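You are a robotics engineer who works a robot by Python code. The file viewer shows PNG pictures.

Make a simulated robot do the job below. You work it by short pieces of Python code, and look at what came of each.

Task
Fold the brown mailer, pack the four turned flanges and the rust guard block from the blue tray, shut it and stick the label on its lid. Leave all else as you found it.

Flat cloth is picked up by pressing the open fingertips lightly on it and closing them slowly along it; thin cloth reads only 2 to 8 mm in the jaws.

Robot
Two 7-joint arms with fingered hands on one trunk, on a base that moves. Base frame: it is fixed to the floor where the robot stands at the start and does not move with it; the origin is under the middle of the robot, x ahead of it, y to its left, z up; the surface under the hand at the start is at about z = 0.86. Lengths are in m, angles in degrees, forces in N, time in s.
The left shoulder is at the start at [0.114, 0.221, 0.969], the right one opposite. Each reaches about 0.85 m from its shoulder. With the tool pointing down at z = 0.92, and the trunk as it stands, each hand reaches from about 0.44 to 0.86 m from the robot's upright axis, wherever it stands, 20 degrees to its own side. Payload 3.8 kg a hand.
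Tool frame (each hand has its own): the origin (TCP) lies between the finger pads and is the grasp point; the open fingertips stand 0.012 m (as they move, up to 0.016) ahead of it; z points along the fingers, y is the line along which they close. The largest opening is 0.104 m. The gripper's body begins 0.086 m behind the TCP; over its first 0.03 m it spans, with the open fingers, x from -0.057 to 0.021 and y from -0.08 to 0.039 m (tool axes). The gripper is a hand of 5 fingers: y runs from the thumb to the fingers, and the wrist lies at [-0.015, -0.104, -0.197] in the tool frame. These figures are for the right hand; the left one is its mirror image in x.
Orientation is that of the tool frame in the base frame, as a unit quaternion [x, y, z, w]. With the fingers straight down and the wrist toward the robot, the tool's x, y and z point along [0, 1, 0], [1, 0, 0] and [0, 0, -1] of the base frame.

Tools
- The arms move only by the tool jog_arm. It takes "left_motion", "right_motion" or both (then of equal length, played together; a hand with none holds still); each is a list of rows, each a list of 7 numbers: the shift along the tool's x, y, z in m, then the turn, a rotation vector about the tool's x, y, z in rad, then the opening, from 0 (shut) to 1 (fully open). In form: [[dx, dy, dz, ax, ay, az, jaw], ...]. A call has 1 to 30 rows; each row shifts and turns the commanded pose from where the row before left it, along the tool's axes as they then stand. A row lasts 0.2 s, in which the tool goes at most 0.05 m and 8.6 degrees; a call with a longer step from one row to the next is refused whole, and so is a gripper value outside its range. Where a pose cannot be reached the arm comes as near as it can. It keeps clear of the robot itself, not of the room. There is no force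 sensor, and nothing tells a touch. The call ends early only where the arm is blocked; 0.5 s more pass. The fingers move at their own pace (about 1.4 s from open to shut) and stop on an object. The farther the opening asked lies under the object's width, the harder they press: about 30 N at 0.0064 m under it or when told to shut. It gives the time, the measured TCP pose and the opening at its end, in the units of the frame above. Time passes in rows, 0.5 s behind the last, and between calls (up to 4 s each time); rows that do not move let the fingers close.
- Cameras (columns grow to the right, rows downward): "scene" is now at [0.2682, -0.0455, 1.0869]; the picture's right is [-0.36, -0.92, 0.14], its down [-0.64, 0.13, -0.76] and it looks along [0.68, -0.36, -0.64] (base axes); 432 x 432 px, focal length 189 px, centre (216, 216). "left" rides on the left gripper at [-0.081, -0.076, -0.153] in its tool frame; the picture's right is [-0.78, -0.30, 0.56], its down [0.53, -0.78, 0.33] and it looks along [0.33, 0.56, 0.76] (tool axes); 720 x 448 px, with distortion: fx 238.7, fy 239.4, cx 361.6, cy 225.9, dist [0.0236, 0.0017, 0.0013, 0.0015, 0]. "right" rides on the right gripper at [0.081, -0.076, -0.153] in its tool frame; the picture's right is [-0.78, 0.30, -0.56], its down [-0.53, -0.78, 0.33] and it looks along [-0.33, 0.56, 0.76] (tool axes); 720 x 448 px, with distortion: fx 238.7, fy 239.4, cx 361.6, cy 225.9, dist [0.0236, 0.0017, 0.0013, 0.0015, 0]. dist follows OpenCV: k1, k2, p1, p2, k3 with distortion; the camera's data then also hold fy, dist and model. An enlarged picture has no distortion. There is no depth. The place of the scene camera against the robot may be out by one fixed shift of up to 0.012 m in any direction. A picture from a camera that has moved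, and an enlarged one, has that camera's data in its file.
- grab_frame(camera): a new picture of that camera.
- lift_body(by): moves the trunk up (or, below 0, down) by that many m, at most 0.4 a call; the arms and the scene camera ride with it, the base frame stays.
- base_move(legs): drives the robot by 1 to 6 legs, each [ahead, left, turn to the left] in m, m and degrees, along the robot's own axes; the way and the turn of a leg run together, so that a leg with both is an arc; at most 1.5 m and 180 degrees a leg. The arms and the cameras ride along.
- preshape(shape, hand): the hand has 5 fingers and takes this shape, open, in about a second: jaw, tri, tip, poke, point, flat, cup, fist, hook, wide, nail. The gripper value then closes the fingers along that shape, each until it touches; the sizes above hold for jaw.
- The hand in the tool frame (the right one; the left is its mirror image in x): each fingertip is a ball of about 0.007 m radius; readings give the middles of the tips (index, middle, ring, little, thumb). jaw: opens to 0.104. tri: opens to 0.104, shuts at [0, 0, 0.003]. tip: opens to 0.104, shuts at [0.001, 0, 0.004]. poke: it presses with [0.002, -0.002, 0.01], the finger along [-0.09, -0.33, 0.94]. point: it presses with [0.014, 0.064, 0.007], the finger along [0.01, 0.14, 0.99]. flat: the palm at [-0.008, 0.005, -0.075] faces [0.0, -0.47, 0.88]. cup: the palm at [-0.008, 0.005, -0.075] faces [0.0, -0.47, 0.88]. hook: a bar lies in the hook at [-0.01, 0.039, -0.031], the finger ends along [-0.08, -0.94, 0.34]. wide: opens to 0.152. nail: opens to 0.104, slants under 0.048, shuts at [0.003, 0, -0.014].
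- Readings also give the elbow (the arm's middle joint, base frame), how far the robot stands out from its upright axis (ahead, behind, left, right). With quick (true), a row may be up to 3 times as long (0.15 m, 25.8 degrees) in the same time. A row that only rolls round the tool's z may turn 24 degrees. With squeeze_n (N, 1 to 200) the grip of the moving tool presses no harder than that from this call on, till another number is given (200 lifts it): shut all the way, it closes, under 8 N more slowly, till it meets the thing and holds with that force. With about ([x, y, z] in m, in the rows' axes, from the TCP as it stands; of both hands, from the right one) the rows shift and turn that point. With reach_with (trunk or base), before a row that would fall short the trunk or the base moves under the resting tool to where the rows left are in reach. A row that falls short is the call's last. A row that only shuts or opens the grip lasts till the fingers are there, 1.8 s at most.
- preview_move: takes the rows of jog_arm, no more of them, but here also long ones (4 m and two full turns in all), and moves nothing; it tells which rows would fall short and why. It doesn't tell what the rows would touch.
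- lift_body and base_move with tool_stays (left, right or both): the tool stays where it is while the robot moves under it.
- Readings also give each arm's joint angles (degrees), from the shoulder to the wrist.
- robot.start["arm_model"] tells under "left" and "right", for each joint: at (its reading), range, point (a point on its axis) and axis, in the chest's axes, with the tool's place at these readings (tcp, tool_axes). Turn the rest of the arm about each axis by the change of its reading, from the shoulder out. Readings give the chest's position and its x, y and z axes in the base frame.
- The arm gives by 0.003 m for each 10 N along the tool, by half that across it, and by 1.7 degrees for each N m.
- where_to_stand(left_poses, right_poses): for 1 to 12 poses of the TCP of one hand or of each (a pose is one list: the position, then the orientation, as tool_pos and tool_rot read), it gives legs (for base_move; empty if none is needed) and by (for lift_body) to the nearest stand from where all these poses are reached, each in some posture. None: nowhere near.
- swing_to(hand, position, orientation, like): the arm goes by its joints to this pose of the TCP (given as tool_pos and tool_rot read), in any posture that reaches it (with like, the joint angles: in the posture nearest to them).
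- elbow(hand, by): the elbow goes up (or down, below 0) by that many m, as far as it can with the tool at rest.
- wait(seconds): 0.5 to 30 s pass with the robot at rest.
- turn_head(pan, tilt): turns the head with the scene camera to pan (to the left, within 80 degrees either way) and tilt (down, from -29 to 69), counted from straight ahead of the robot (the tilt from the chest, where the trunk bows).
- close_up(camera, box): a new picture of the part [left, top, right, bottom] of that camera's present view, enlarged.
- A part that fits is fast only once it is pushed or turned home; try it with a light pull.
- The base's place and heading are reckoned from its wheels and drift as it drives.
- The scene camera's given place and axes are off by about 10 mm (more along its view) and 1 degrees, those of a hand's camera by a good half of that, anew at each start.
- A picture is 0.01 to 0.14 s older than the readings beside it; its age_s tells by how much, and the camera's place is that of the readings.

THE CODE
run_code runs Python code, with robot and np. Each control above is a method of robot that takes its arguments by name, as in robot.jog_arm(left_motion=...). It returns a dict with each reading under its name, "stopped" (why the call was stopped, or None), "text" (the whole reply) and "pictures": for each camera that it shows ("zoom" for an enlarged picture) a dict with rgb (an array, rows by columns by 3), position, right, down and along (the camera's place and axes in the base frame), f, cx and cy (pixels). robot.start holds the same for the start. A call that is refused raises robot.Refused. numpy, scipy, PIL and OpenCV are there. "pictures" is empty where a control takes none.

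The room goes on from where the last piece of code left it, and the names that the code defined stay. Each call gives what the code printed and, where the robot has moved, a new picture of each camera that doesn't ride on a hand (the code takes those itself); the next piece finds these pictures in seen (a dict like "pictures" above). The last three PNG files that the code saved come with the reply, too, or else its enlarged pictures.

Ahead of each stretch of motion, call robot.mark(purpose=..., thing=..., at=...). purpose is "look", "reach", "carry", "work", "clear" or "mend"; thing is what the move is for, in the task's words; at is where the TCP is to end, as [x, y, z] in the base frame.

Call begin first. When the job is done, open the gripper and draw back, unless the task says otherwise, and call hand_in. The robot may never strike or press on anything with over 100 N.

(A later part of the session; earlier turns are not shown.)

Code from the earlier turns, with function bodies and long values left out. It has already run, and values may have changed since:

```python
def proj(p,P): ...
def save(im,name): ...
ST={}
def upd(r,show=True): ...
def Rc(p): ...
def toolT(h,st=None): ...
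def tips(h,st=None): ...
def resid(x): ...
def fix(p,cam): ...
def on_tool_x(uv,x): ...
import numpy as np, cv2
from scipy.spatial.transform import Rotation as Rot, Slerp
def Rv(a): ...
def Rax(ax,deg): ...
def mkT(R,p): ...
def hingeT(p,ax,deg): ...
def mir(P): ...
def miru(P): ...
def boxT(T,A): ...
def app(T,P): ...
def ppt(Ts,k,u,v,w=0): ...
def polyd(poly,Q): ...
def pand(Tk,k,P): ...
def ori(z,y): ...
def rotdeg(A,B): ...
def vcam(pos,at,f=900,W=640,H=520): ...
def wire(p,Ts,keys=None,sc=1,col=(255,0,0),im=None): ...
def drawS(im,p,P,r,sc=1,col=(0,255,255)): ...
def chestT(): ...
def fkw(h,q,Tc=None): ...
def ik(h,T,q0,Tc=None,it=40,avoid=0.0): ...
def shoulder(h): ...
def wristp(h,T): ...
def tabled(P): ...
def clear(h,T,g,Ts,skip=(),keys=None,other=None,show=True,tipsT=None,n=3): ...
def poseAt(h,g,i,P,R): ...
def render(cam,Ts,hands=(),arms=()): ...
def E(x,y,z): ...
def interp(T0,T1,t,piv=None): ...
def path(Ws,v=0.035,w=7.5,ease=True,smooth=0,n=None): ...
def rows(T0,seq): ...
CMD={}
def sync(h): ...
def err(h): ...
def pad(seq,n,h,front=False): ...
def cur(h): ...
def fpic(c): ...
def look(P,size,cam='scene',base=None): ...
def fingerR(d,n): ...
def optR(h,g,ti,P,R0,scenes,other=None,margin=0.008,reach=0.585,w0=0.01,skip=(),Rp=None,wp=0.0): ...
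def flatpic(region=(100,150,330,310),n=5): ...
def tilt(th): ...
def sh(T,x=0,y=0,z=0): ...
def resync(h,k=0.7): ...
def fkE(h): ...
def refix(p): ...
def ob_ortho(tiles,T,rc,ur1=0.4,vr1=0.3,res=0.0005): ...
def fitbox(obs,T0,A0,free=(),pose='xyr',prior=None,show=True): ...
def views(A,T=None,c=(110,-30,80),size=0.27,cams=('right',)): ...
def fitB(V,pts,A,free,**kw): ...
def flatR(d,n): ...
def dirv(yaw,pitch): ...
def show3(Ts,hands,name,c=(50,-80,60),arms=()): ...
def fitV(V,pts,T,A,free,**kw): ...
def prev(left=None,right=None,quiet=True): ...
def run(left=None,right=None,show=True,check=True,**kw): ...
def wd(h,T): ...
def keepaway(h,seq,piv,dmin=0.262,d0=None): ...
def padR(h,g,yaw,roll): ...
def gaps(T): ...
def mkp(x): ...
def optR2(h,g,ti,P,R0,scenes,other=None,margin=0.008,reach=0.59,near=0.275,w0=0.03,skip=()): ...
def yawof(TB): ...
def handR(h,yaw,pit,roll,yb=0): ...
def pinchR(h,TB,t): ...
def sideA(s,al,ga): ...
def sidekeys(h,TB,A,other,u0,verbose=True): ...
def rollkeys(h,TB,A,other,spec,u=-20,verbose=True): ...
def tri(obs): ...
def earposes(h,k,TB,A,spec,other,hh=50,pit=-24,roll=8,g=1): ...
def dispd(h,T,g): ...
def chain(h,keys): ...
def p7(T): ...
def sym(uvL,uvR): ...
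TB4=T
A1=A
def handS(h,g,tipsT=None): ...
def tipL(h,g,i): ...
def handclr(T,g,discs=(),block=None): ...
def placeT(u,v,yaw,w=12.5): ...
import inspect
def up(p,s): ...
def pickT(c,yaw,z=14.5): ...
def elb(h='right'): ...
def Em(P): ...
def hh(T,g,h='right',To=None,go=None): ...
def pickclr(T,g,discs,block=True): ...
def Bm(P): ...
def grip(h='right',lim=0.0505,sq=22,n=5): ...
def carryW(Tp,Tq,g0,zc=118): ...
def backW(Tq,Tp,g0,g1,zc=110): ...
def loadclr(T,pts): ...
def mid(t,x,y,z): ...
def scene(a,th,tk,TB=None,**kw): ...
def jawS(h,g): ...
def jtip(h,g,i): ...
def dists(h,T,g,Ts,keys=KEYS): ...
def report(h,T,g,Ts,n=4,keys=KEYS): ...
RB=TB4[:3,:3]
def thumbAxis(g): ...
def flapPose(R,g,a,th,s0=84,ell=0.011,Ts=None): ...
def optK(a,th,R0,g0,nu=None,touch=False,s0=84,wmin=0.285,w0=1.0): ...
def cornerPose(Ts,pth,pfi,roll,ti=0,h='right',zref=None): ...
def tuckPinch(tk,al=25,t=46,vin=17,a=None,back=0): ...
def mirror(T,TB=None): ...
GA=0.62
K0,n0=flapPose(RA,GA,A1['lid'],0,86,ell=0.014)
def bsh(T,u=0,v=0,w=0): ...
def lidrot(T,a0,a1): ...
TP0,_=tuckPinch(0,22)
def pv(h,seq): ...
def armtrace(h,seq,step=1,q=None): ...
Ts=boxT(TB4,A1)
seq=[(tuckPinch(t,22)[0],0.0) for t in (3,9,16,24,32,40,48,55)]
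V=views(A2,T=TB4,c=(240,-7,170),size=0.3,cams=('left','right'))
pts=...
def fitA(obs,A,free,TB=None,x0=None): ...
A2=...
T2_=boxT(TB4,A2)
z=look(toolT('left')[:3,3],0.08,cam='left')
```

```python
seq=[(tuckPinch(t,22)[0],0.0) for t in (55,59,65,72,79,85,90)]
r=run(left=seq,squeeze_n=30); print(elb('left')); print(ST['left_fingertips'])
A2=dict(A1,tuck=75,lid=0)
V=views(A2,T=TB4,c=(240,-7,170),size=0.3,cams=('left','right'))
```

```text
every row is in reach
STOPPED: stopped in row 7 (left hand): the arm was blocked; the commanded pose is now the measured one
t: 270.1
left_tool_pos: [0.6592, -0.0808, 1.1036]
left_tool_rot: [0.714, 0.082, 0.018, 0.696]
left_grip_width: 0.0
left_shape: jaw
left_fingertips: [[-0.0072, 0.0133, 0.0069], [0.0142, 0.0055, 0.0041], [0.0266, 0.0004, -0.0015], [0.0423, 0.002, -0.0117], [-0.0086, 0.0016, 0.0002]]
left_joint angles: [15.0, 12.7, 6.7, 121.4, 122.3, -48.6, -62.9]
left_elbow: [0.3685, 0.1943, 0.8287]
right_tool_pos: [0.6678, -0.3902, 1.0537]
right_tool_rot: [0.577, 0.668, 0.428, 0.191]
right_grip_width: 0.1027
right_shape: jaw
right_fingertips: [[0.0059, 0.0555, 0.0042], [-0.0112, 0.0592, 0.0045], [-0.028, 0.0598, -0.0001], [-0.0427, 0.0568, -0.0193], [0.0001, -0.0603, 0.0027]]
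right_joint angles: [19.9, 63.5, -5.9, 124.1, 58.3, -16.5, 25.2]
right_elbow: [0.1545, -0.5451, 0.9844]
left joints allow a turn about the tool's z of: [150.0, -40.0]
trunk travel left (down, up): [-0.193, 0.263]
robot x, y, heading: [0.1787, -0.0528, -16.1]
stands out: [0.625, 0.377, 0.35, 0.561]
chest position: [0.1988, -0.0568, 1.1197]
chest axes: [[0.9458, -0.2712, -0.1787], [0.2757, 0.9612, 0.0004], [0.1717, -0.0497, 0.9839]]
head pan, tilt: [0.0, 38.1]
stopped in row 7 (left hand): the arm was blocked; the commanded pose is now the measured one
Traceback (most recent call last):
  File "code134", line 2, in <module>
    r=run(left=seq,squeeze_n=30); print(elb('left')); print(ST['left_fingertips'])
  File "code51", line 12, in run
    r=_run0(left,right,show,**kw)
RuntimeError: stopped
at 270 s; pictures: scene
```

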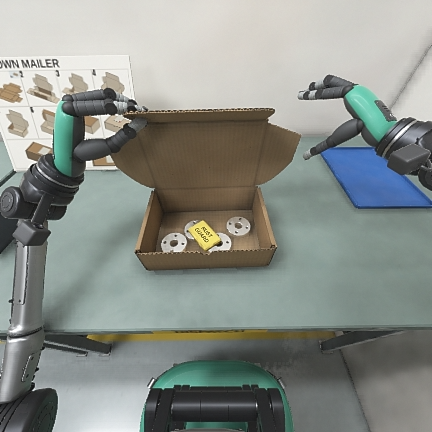

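```python
print(elb('left'),Em(wristp('left',toolT('left'))),Em(toolT('left')[:3,3]),err('left'))
for t in (72,79,85,90): T=tuckPinch(t,22)[0]; print(t,Em(T[:3,3]),np.degrees(Rot.from_matrix(T[:3,:3].T@toolT('left')[:3,:3]).magnitude()))
A2=dict(A1,tuck=65,lid=0)
V=views(A2,T=TB4,c=(240,-7,170),size=0.3,cams=('right',))
z=robot.close_up(camera='scene',box=[0,260,172,432]); up(z['pictures']['zoom'],2).save('c.png')
```

```text
[-125.  270.  -31.] [154.  269.2 145.1] [229.3  83.6 243.7] left off(E mm) [-4.8 -0.3 11.8] rot(E deg) [-0.2  1.2  0.7]
72 [237.4  84.  246. ] 16.844090427750363
79 [235.6  83.9 240.6] 9.854733066923659
85 [234.6  83.9 235.9] 3.8942751483712597
90 [234.1  83.9 231.9] 1.3684626337551034
at 270 s; pictures: a.png, b.png, c.png
```

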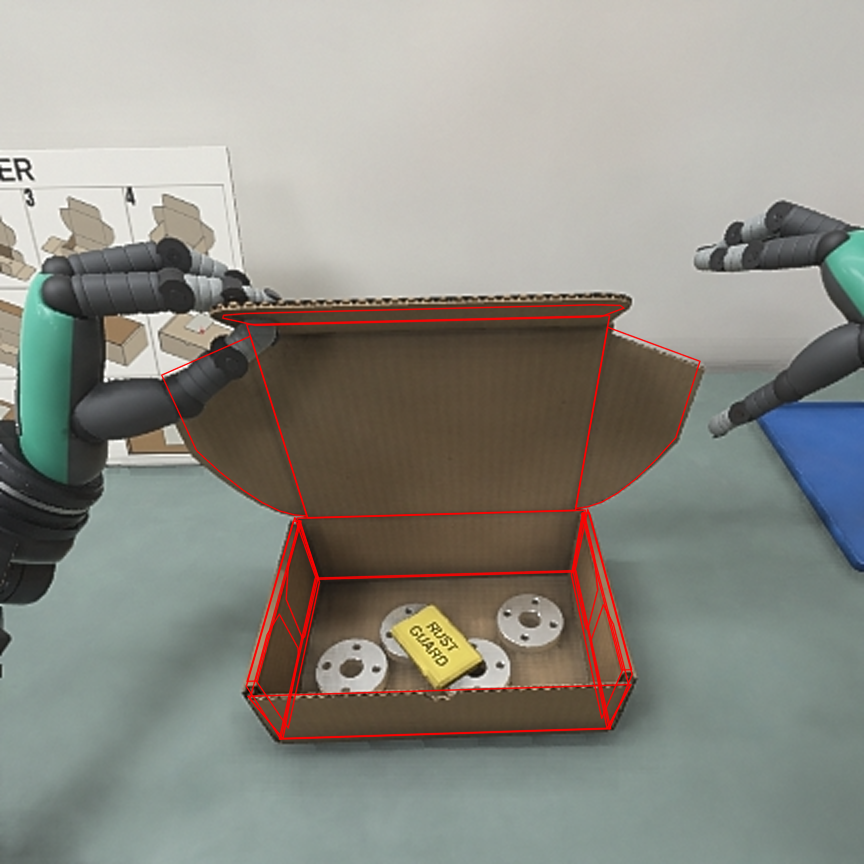

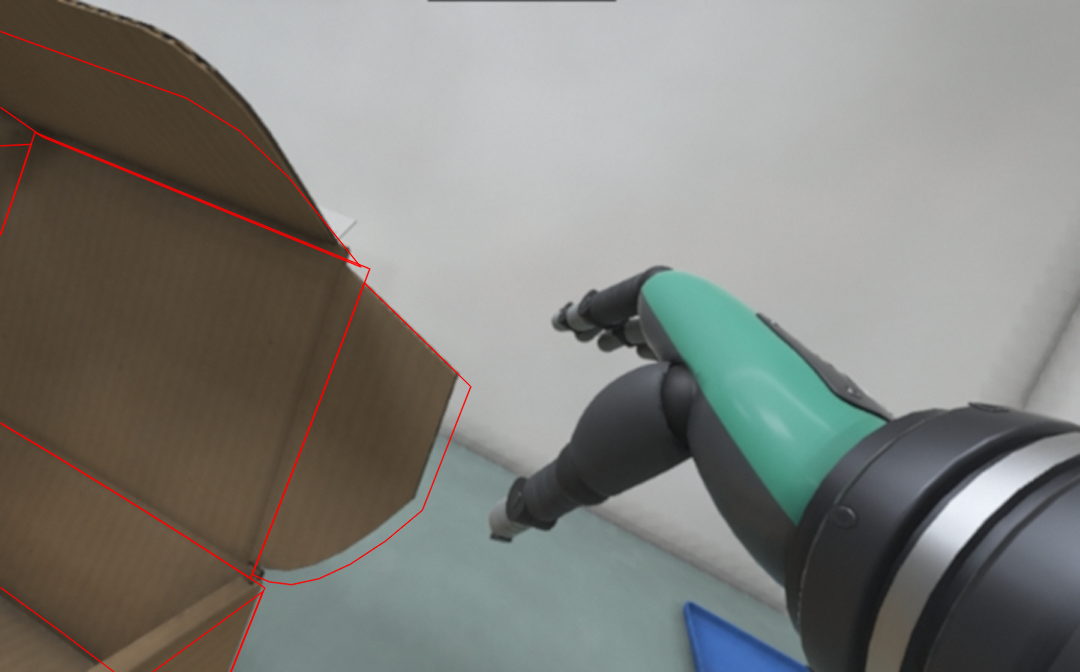

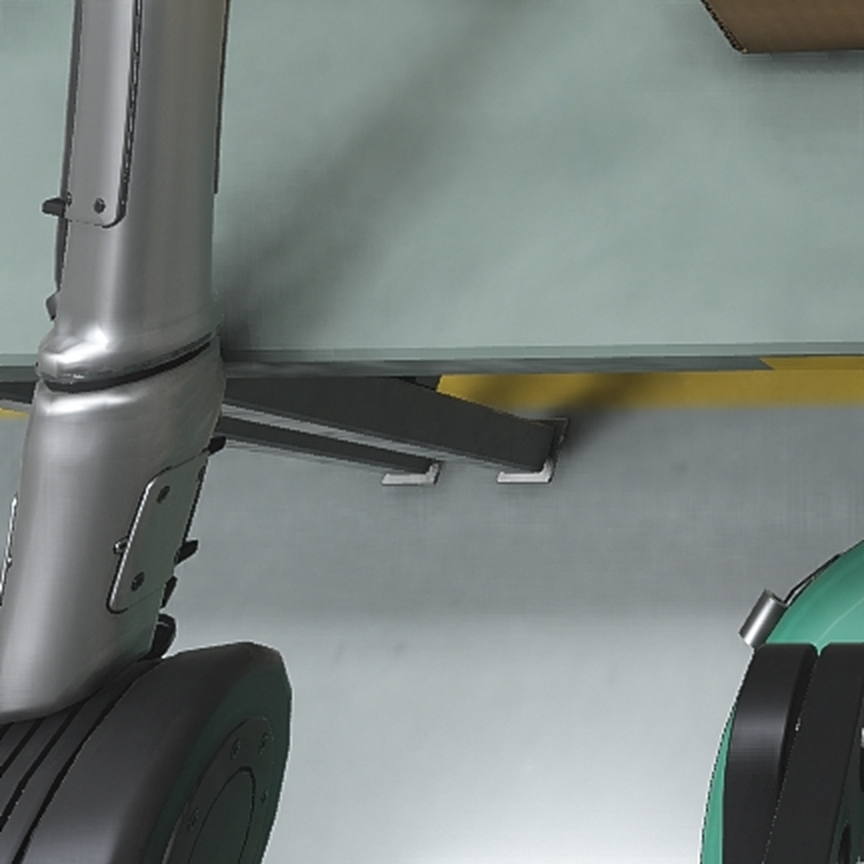

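```python
sync('left')
robot.mark(purpose='mend',thing='left forearm off the table edge',at=[float(x) for x in CMD['left'][:3,3]])
r=upd(robot.elbow(hand='left',by=0.12)); print(r['text'][:300]); print(elb('left'),err('left'))
A2=dict(A1,tuck=57,lid=3)
V=views(A2,T=TB4,c=(240,-7,170),size=0.3,cams=('left',))
```

```text
left [0.6606, -0.0796, 1.1031] [0.714, 0.082, 0.017, 0.695] 0.0 [14.7, 39.6, -5.5, 121.3, 161.8, -33.3, -92.1]
right [0.6686, -0.3914, 1.0529] [0.578, 0.668, 0.428, 0.191] 0.1027 [19.8, 63.5, -6.0, 124.1, 58.2, -16.3, 25.1]
t: 271.4
left_tool_pos: [0.6606, -0.0796, 1.1031]
left_tool_rot: [0.714, 0.082, 0.017, 0.695]
left_grip_width: 0.0
left_shape: jaw
left_fingertips: [[-0.0072, 0.0133, 0.0069], [0.0122, 0.0051, 0.0037], [0.0283, -0.0003, -0.0011], [0.0423, 0.002, -0.0117], [-0.0093, 0.0019, -0.0016]]
left_joint angle
[-131.  386.   30.] left off(E mm) [ 1.   1.5 -0.5] rot(E deg) [ 0.   0.1 -0.1]
at 271 s; pictures: scene, a.png, b.png
```

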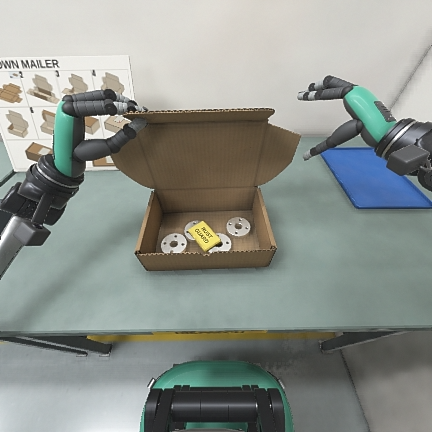

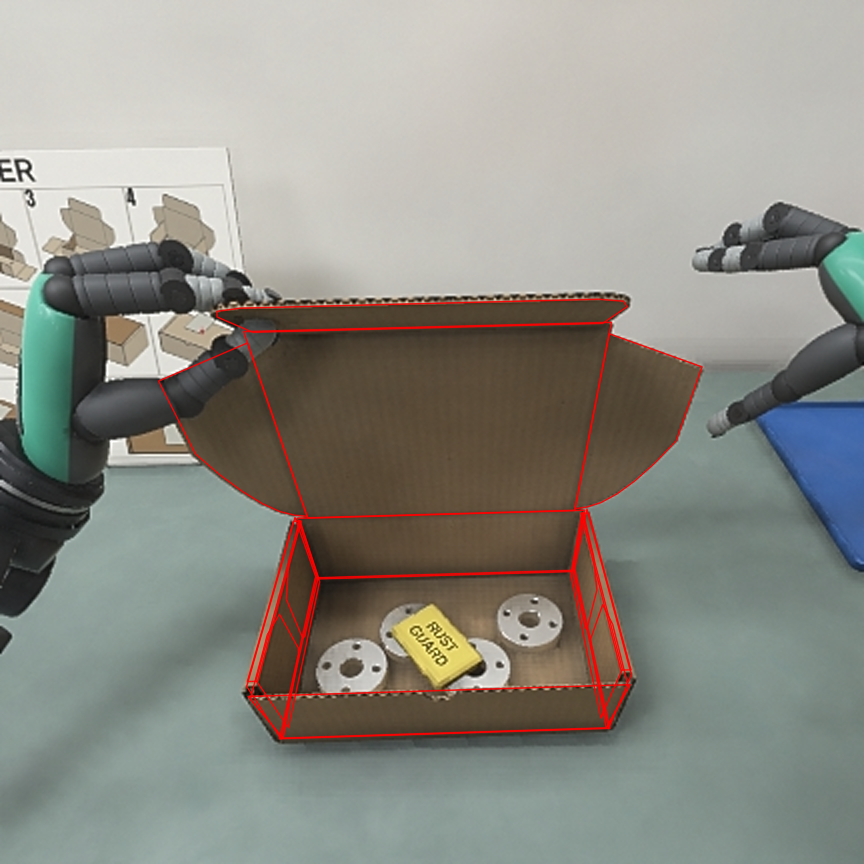

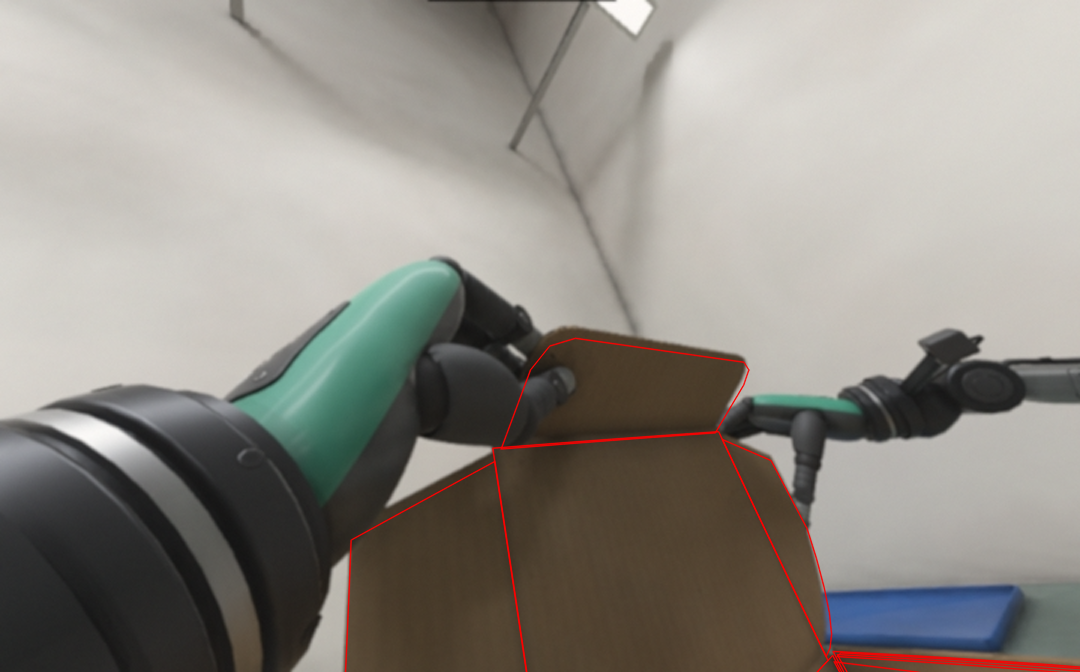

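```python
robot.mark(purpose='work',thing='fold the tuck flap (trunk up for elbow room)',at=[float(x) for x in CMD['left'][:3,3]])
r=upd(robot.lift_body(by=0.10,tool_stays='both')); print(r['text'][-300:]); print(elb('left'),elb('right'),err('left'),err('right'))
print(Em(shoulder('left')),Em(shoulder('right')),ST['robot x, y, heading'])
V=views(A2,T=TB4,c=(240,-7,170),size=0.3,cams=('left',))
```

```text
left [0.6609, -0.0797, 1.1029] [0.714, 0.082, 0.016, 0.695] 0.0 [8.1, 32.3, -11.0, 104.7, 161.5, -47.6, -103.4]
right [0.6694, -0.3908, 1.0516] [0.577, 0.668, 0.429, 0.191] 0.1027 [18.6, 62.1, -25.9, 111.8, 62.0, 0.1, 13.5]
803]
trunk travel left (down, up): [-0.293, 0.163]
robot x, y, heading: [0.1789, -0.0529, -16.1]
stands out: [0.626, 0.377, 0.445, 0.552]
chest position: [0.1706, -0.049, 1.2196]
chest axes: [[0.9587, -0.2752, -0.0724], [0.2759, 0.9612, 0.0005], [0.0695, -0.0204, 0.9974]]
head pan, tilt: [0.0, 38.1]
[-161.  355.  110.] [-153. -492.  220.] left off(E mm) [ 1.3  1.5 -0.7] rot(E deg) [ 0.   0.2 -0.2] right off(E mm) [ 0.1 -0.7 -0.8] rot(E deg) [-0.  -0.   0.1]
[-208.9  202.8  356.9] [-211.4 -239.2  356.7] [0.1789, -0.0529, -16.1]
at 274 s; pictures: scene, a.png, b.png
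```

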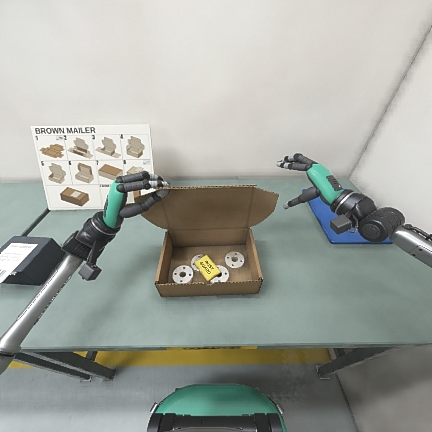

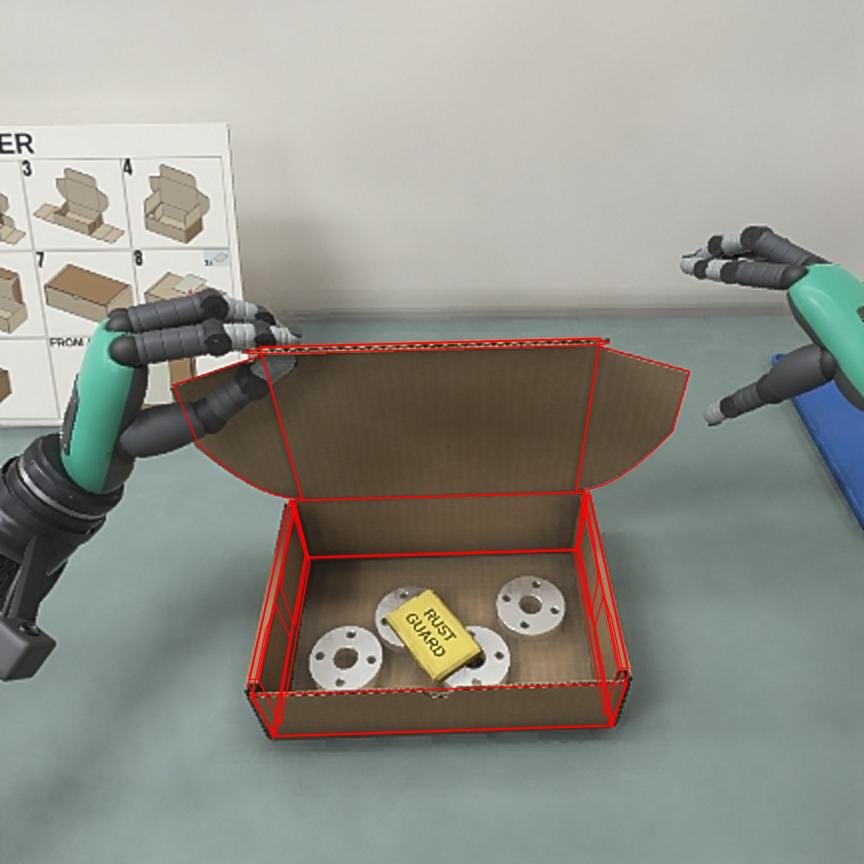

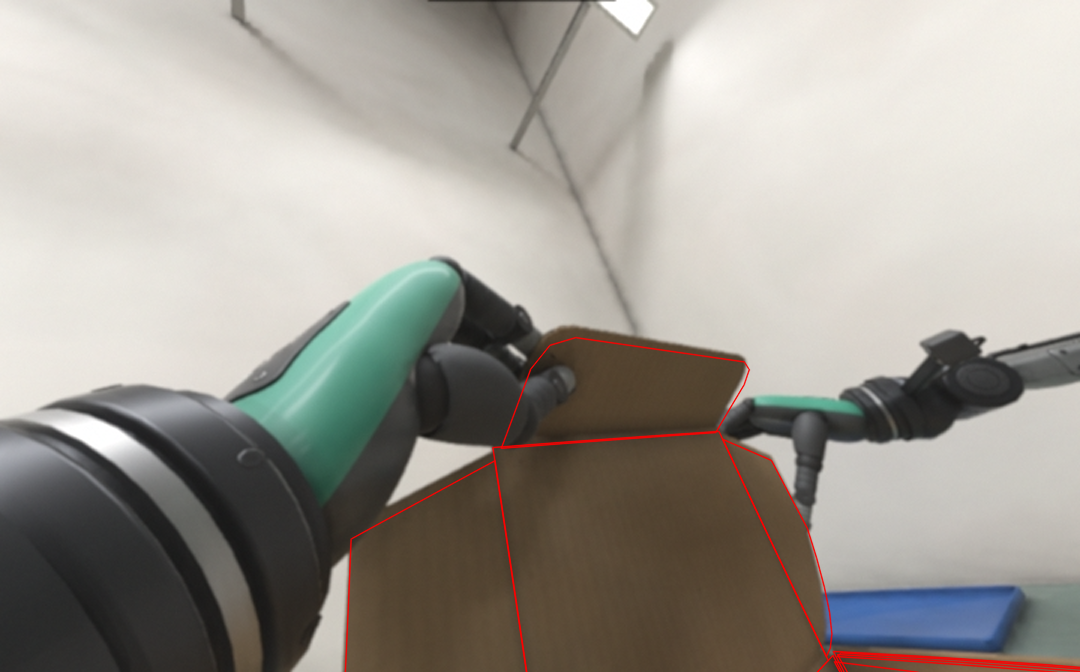

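```python
sync('left'); T0=CMD['left']
seq=[(sh(T0,x=1*k,z=-22*k),0.0) for k in (0.2,0.5,0.8,1.0)]
r=run(left=seq); print(elb('left')); print(ST['left_fingertips'])
A2=dict(A1,tuck=90,lid=0)
V=views(A2,T=TB4,c=(240,-7,170),size=0.3,cams=('left','right'))
```

```text
every row is in reach
left off(E mm) [-2.8 -0.2  7.1] rot(E deg) [-0.3 -1.4  0.4] grip 0.0 [6.8, 25.6, -7.3, 101.2, 154.1, -53.2, -101.2]
right off(E mm) [-0.3 -0.9  0.5] rot(E deg) [-0.  -0.   0.1] grip 0.1027 [18.9, 62.2, -26.7, 111.4, 61.9, 0.6, 13.5]
[-165.  327.   97.]
[[-0.0079, 0.0126, 0.0054], [0.0078, 0.0116, 0.0074], [0.028, 0.0111, 0.0029], [0.0433, 0.0016, -0.0116], [-0.0081, 0.0008, 0.0008]]
at 275 s; pictures: scene, a.png, b.png, c.png
```

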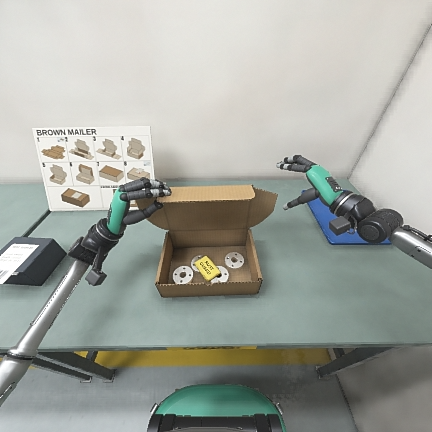

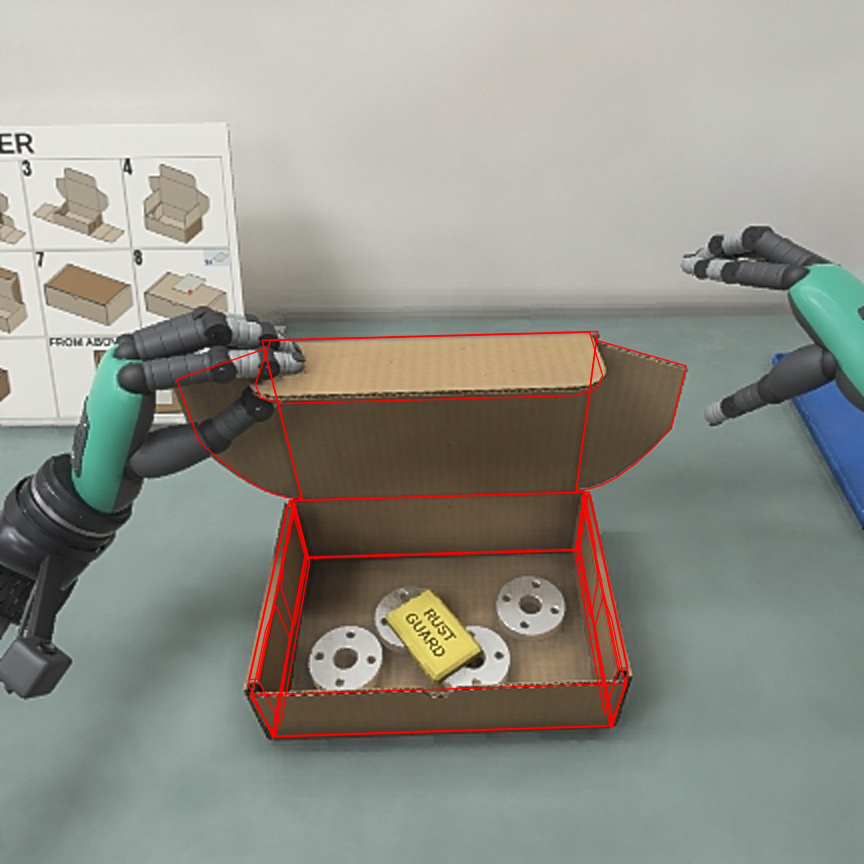

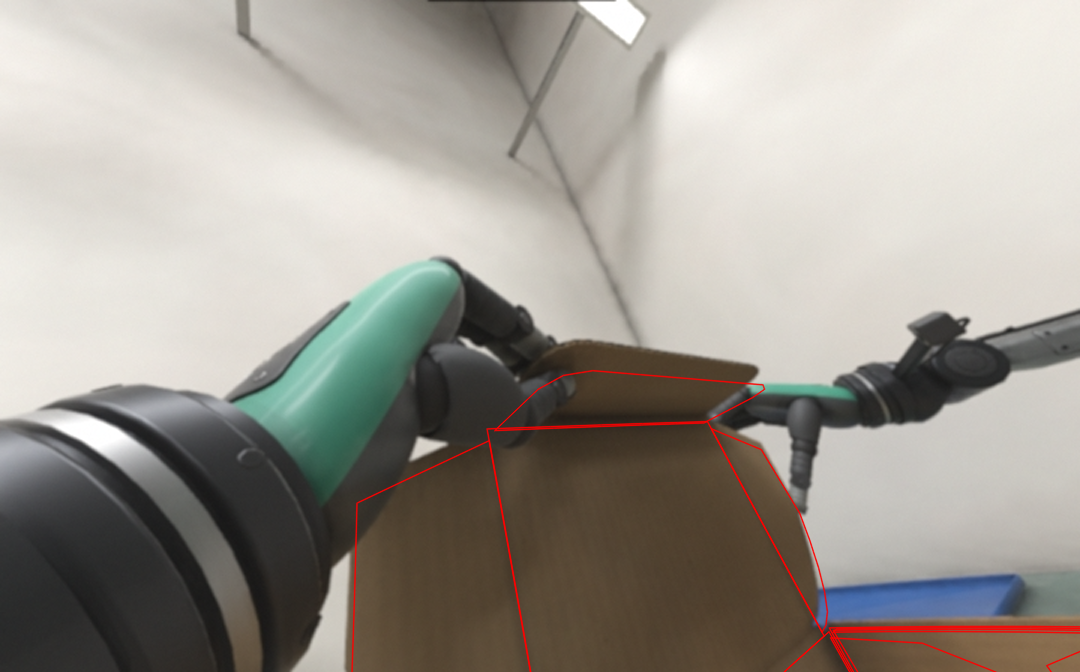

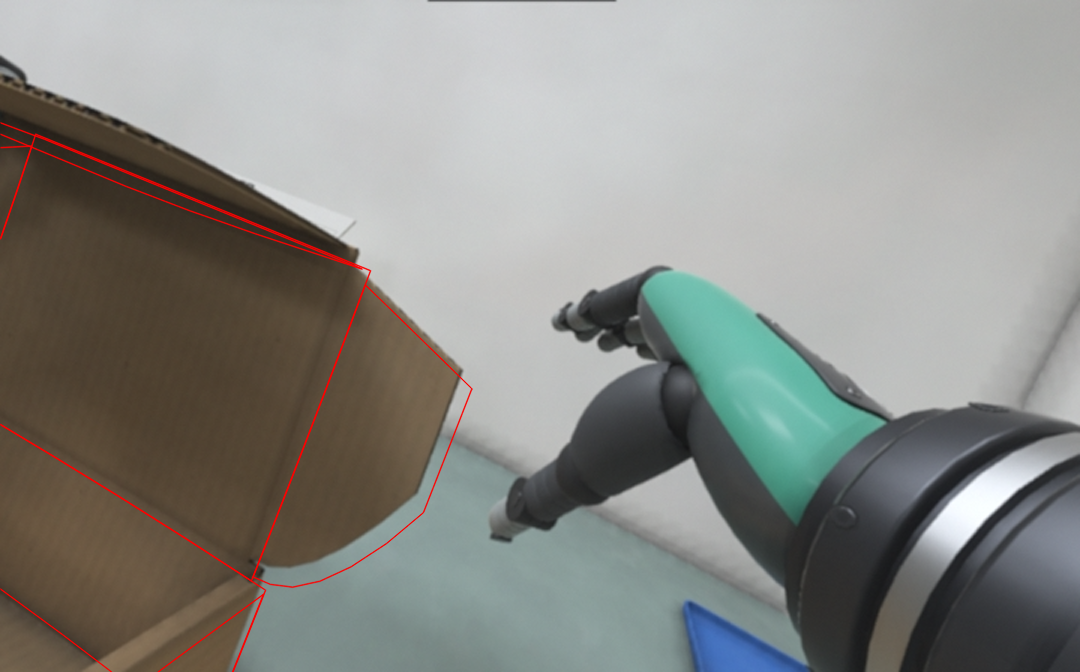

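```python
resync('left',0.4); T0=CMD['left']; C=ppt(boxT(TB4,A2),'lid',308.9,90)
def rotabout(T,P,ax,deg):
    R=Rax(ax,deg); return mkT(R@T[:3,:3],P+R@(T[:3,3]-P))
seq=[(rotabout(T0,C,-RB[:,1],a),0.0) for a in (4,9,14,16)]
print(Em(seq[-1][0][:3,3]),Em(wristp('left',seq[-1][0])))
r=run(left=seq); print(elb('left')); print(ST['left_fingertips'])
A2=dict(A1,tuck=95,lid=0)
V=views(A2,T=TB4,c=(240,-7,170),size=0.3,cams=('left',))
```

```text
[233.5  85.1 212.9] [189.  271.1  97.7]
every row is in reach
left off(E mm) [-0.8  0.2  3.9] rot(E deg) [-0.4 -0.7  0.4] grip 0.0 [12.5, 13.0, -0.3, 89.7, 144.0, -72.9, -108.4]
right off(E mm) [ 0.  -0.9  0.6] rot(E deg) [-0.  -0.   0.1] grip 0.1027 [18.8, 62.2, -26.4, 111.6, 61.9, 0.4, 13.5]
[-139.  267.   84.]
[[-0.0079, 0.0126, 0.0054], [0.01, 0.0135, 0.0074], [0.0284, 0.0136, 0.0015], [0.0433, 0.0027, -0.0114], [-0.0069, 0.0007, 0.0002]]
at 276 s; pictures: scene, a.png, b.png
```

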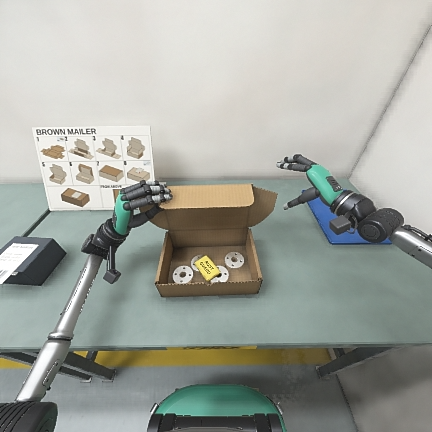

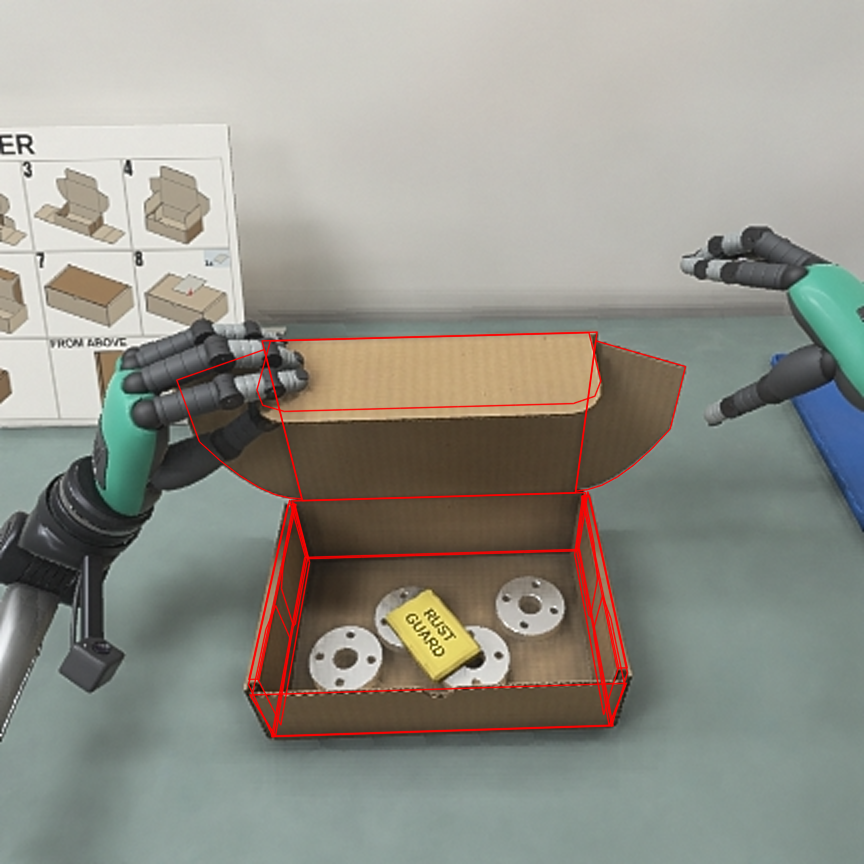

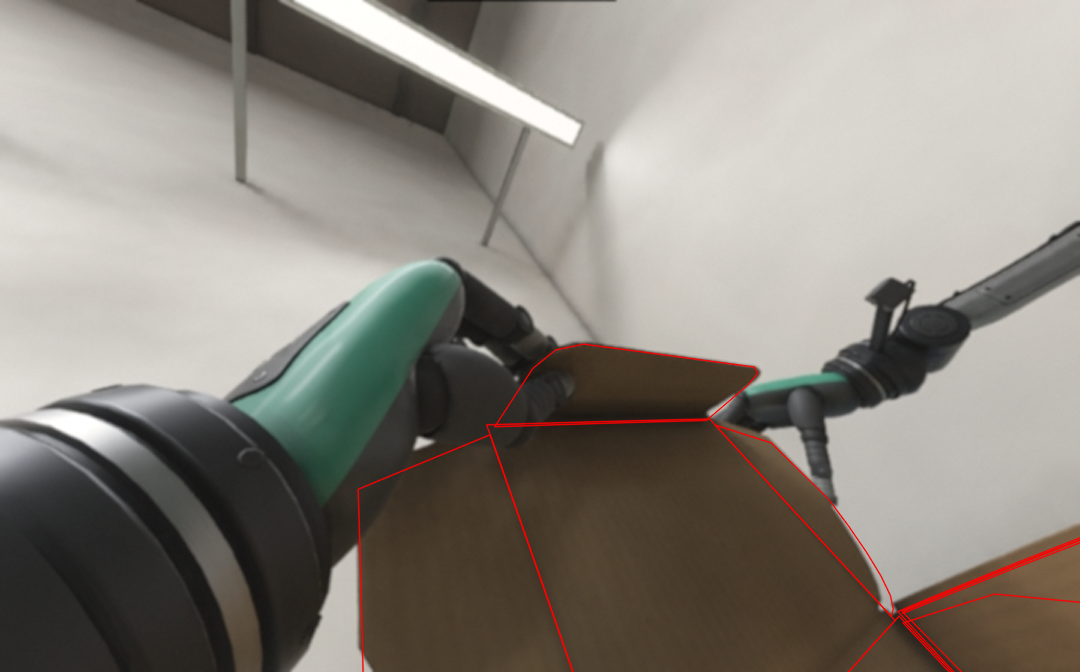

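```python
resync('left',0.5); T0=CMD['left']
Ta=rotabout(T0,C,-RB[:,1],-18); Tb=rotabout(T0,C,-RB[:,1],-36)
SBl=mirror(bsh(K0,u=2,v=-22)); Tc=Tb.copy(); Tc[:3,3]-=Tb[:3,2]*0.05
Td=mkT(interp(Tc,SBl,0.55)[:3,:3],E(268,212,235))
W=[(T0,0.0),(Ta,0.25),(Tb,0.42),(Tc,0.5),(Td,GA),(SBl,GA)]
seq=path(W,v=0.03,smooth=1)
for T,g in seq: print(round(g,2),Em(T[:3,3]),report('left',T,g,scene(-1,0,55),3,['lid','DL','sL']),'|',report('left',T,g,scene(-1,0,55),1,['tuck'])[:16])
armtrace('left',seq,3)
SB2=bsh(K0,u=2,v=-22); sr=path([cur('right'),(SB2,GA)],n=len(seq))
prev(left=seq,right=sr)
```

```text
0.05 [232.6  85.2 217.4] lid/litT:5 DL/litT:9 lid/ringT:11 tab 59 wd 0.473 | tuck/ring2:-0 ta
0.16 [231.6  85.1 222.6] lid/litT:8 lid/ringT:12 DL/litT:13 tab 72 wd 0.453 | tuck/ring2:-6 ta
0.26 [231.   85.1 227.7] lid/litT:12 lid/ringT:15 lid/lit2:17 tab 86 wd 0.434 | tuck/mid2:-8 tab
0.33 [231.3  85.1 232.9] lid/litT:14 lid/ringT:17 lid/lit2:19 tab 102 wd 0.416 | tuck/idx2:-8 tab
0.4 [229.8  89.9 238. ] lid/litT:20 lid/ringT:21 lid/ring2:24 tab 117 wd 0.401 | tuck/idxT:-2 tab
0.45 [223.5 106.2 242.8] lid/ringT:29 lid/ring2:35 lid/litT:35 tab 127 wd 0.390 | tuck/idxT:2 tab 
0.5 [220.5 130.7 245.3] lid/ringT:46 DL/ringT:47 lid/midT:49 tab 135 wd 0.386 | tuck/idxT:23 tab
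0.54 [230.2 156.  243.6] DL/thT:49 DL/th2:53 DL/ringT:54 tab 145 wd 0.386 | tuck/idxT:45 tab
0.57 [246.9 180.6 239.8] DL/thT:35 DL/th2:41 DL/th1:54 tab 157 wd 0.389 | tuck/idxT:69 tab
0.61 [264.1 199.2 233.2] DL/thT:30 DL/th2:38 DL/th1:53 tab 168 wd 0.391 | tuck/idxT:88 tab
0.62 [282.9 203.4 220.1] DL/thT:26 DL/th2:32 DL/th1:45 tab 172 wd 0.390 | tuck/idxT:91 tab
0.62 [302.8 196.9 202. ] DL/thT:21 DL/th2:23 DL/th1:30 tab 162 wd 0.388 | tuck/idxT:91 tab
0.62 [312.9 192.5 192.5] DL/th2:22 DL/thT:23 DL/th1:24 tab 153 wd 0.388 | tuck/idx2:93 tab
0 [  11   14   -1   92  144  -69 -105] 0.0000 elbow [-148.   271.2   81.8] wrist [180.7 270.5 104.2]
3 [  4  22  -2 107 141 -46 -83] 0.0000 elbow [-182.2  310.    88.5] wrist [139.8 269.6 146.7]
6 [ -2  32   3 115 143 -39 -69] 0.0000 elbow [-208.4  359.9  112.6] wrist [111.2 314.  179.5]
9 [ -3  45   7 113 137 -28 -63] 0.0000 elbow [-207.3  409.5  152.5] wrist [113.6 362.8 212.5]
12 [  9  63 -17 114 129   1 -54] 0.0000 elbow [-168.8  458.   223.1] wrist [129.7 317.9 216.4]
every row is in reach
at 276 s; pictures: scene
```

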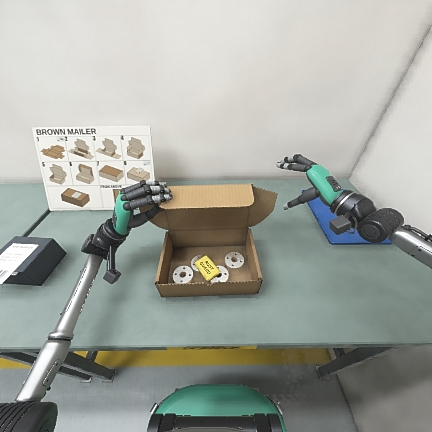

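```python
seq=[(T,max(g,min(0.5,0.15+0.1*i))) for i,(T,g) in enumerate(seq)]
robot.mark(purpose='reach',thing='dust flaps of the lid',at=[float(x) for x in SBl[:3,3]])
r=run(left=seq,right=sr); print(elb('left'),elb('right'))
A2=dict(A1,tuck=55,lid=-1)
V=views(A2,T=TB4,c=(240,-7,170),size=0.3,cams=('left','right'))
```

```text
every row is in reach
left off(E mm) [ 1.9  0.1 -7.9] rot(E deg) [ 0.2  1.1 -0.5] grip 0.0638 [9.9, 63.3, -18.5, 113.6, 125.0, 0.7, -49.7]
right off(E mm) [0.6 0.1 0.5] rot(E deg) [-0.2 -0.1  0.1] grip 0.0617 [16.1, 58.1, -22.6, 112.7, 59.8, -3.0, 12.2]
[-167.  462.  226.] [-150. -480.  207.]
at 279 s; pictures: scene, a.png, b.png, c.png
```

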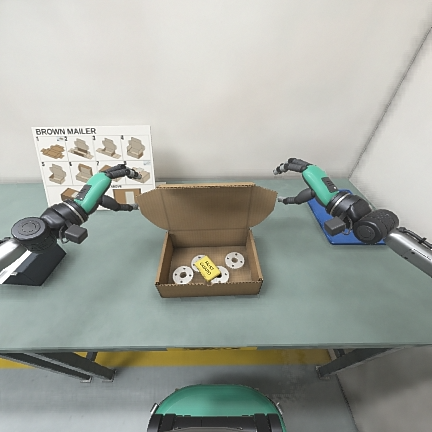

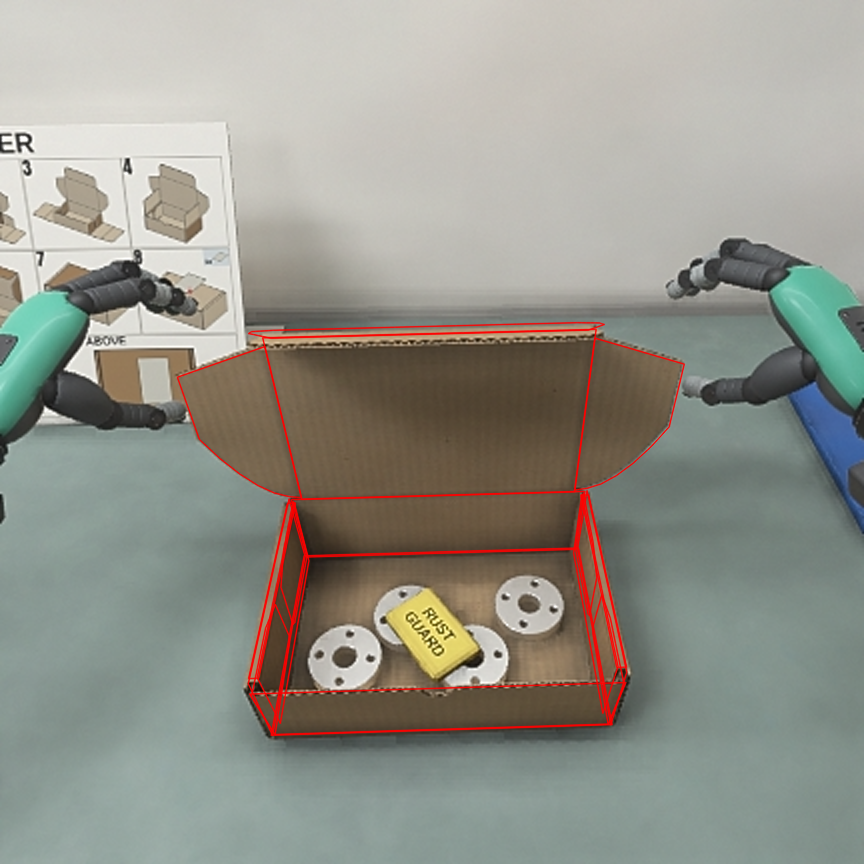

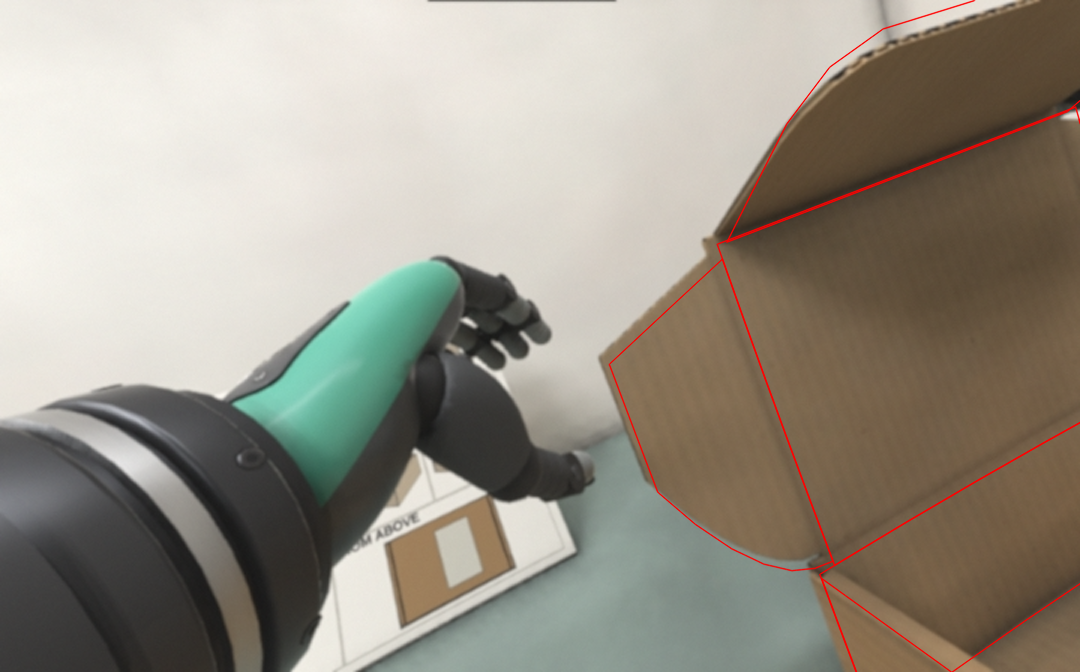

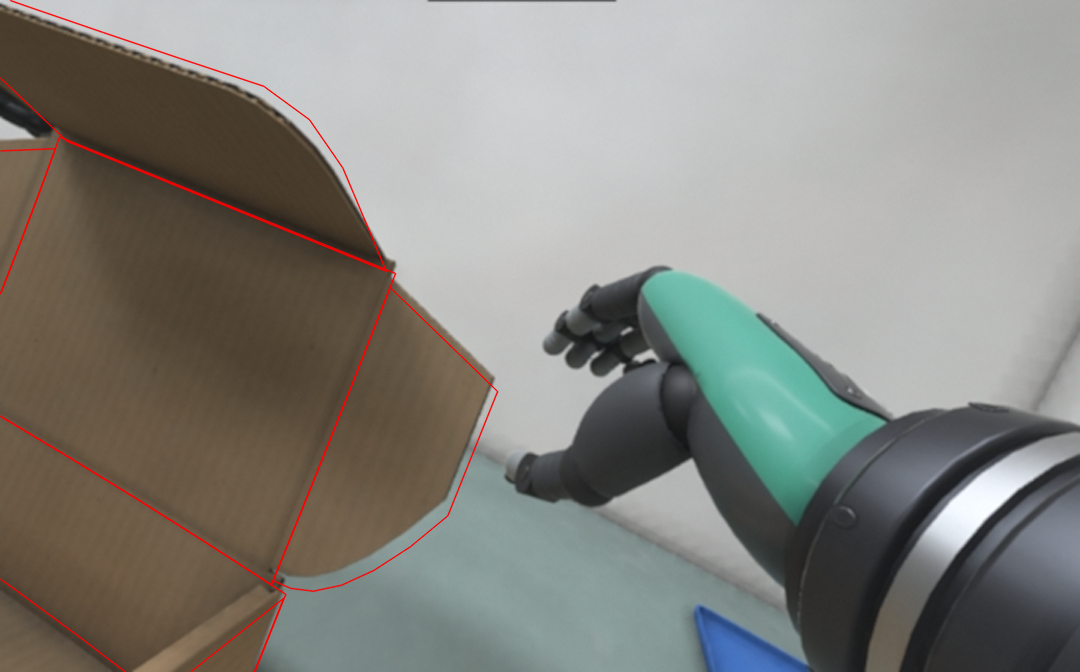

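```python
sync('left')
A2=dict(A1,tuck=64,lid=-1); Ts=boxT(TB4,A2)
ZL=look(ppt(Ts,'lid',235,140),0.105,cam='left'); ZR=look(ppt(Ts,'lid',235,-140),0.105,cam='right'); ZS=look(ppt(Ts,'lid',190,0),0.22)
save(wire(ZL,Ts,sc=1.5),'b.png'); save(wire(ZR,Ts,sc=1.5),'c.png'); save(wire(ZS,Ts,sc=2.5),'a.png')
```

```text
at 279 s; pictures: b.png, c.png, a.png
```

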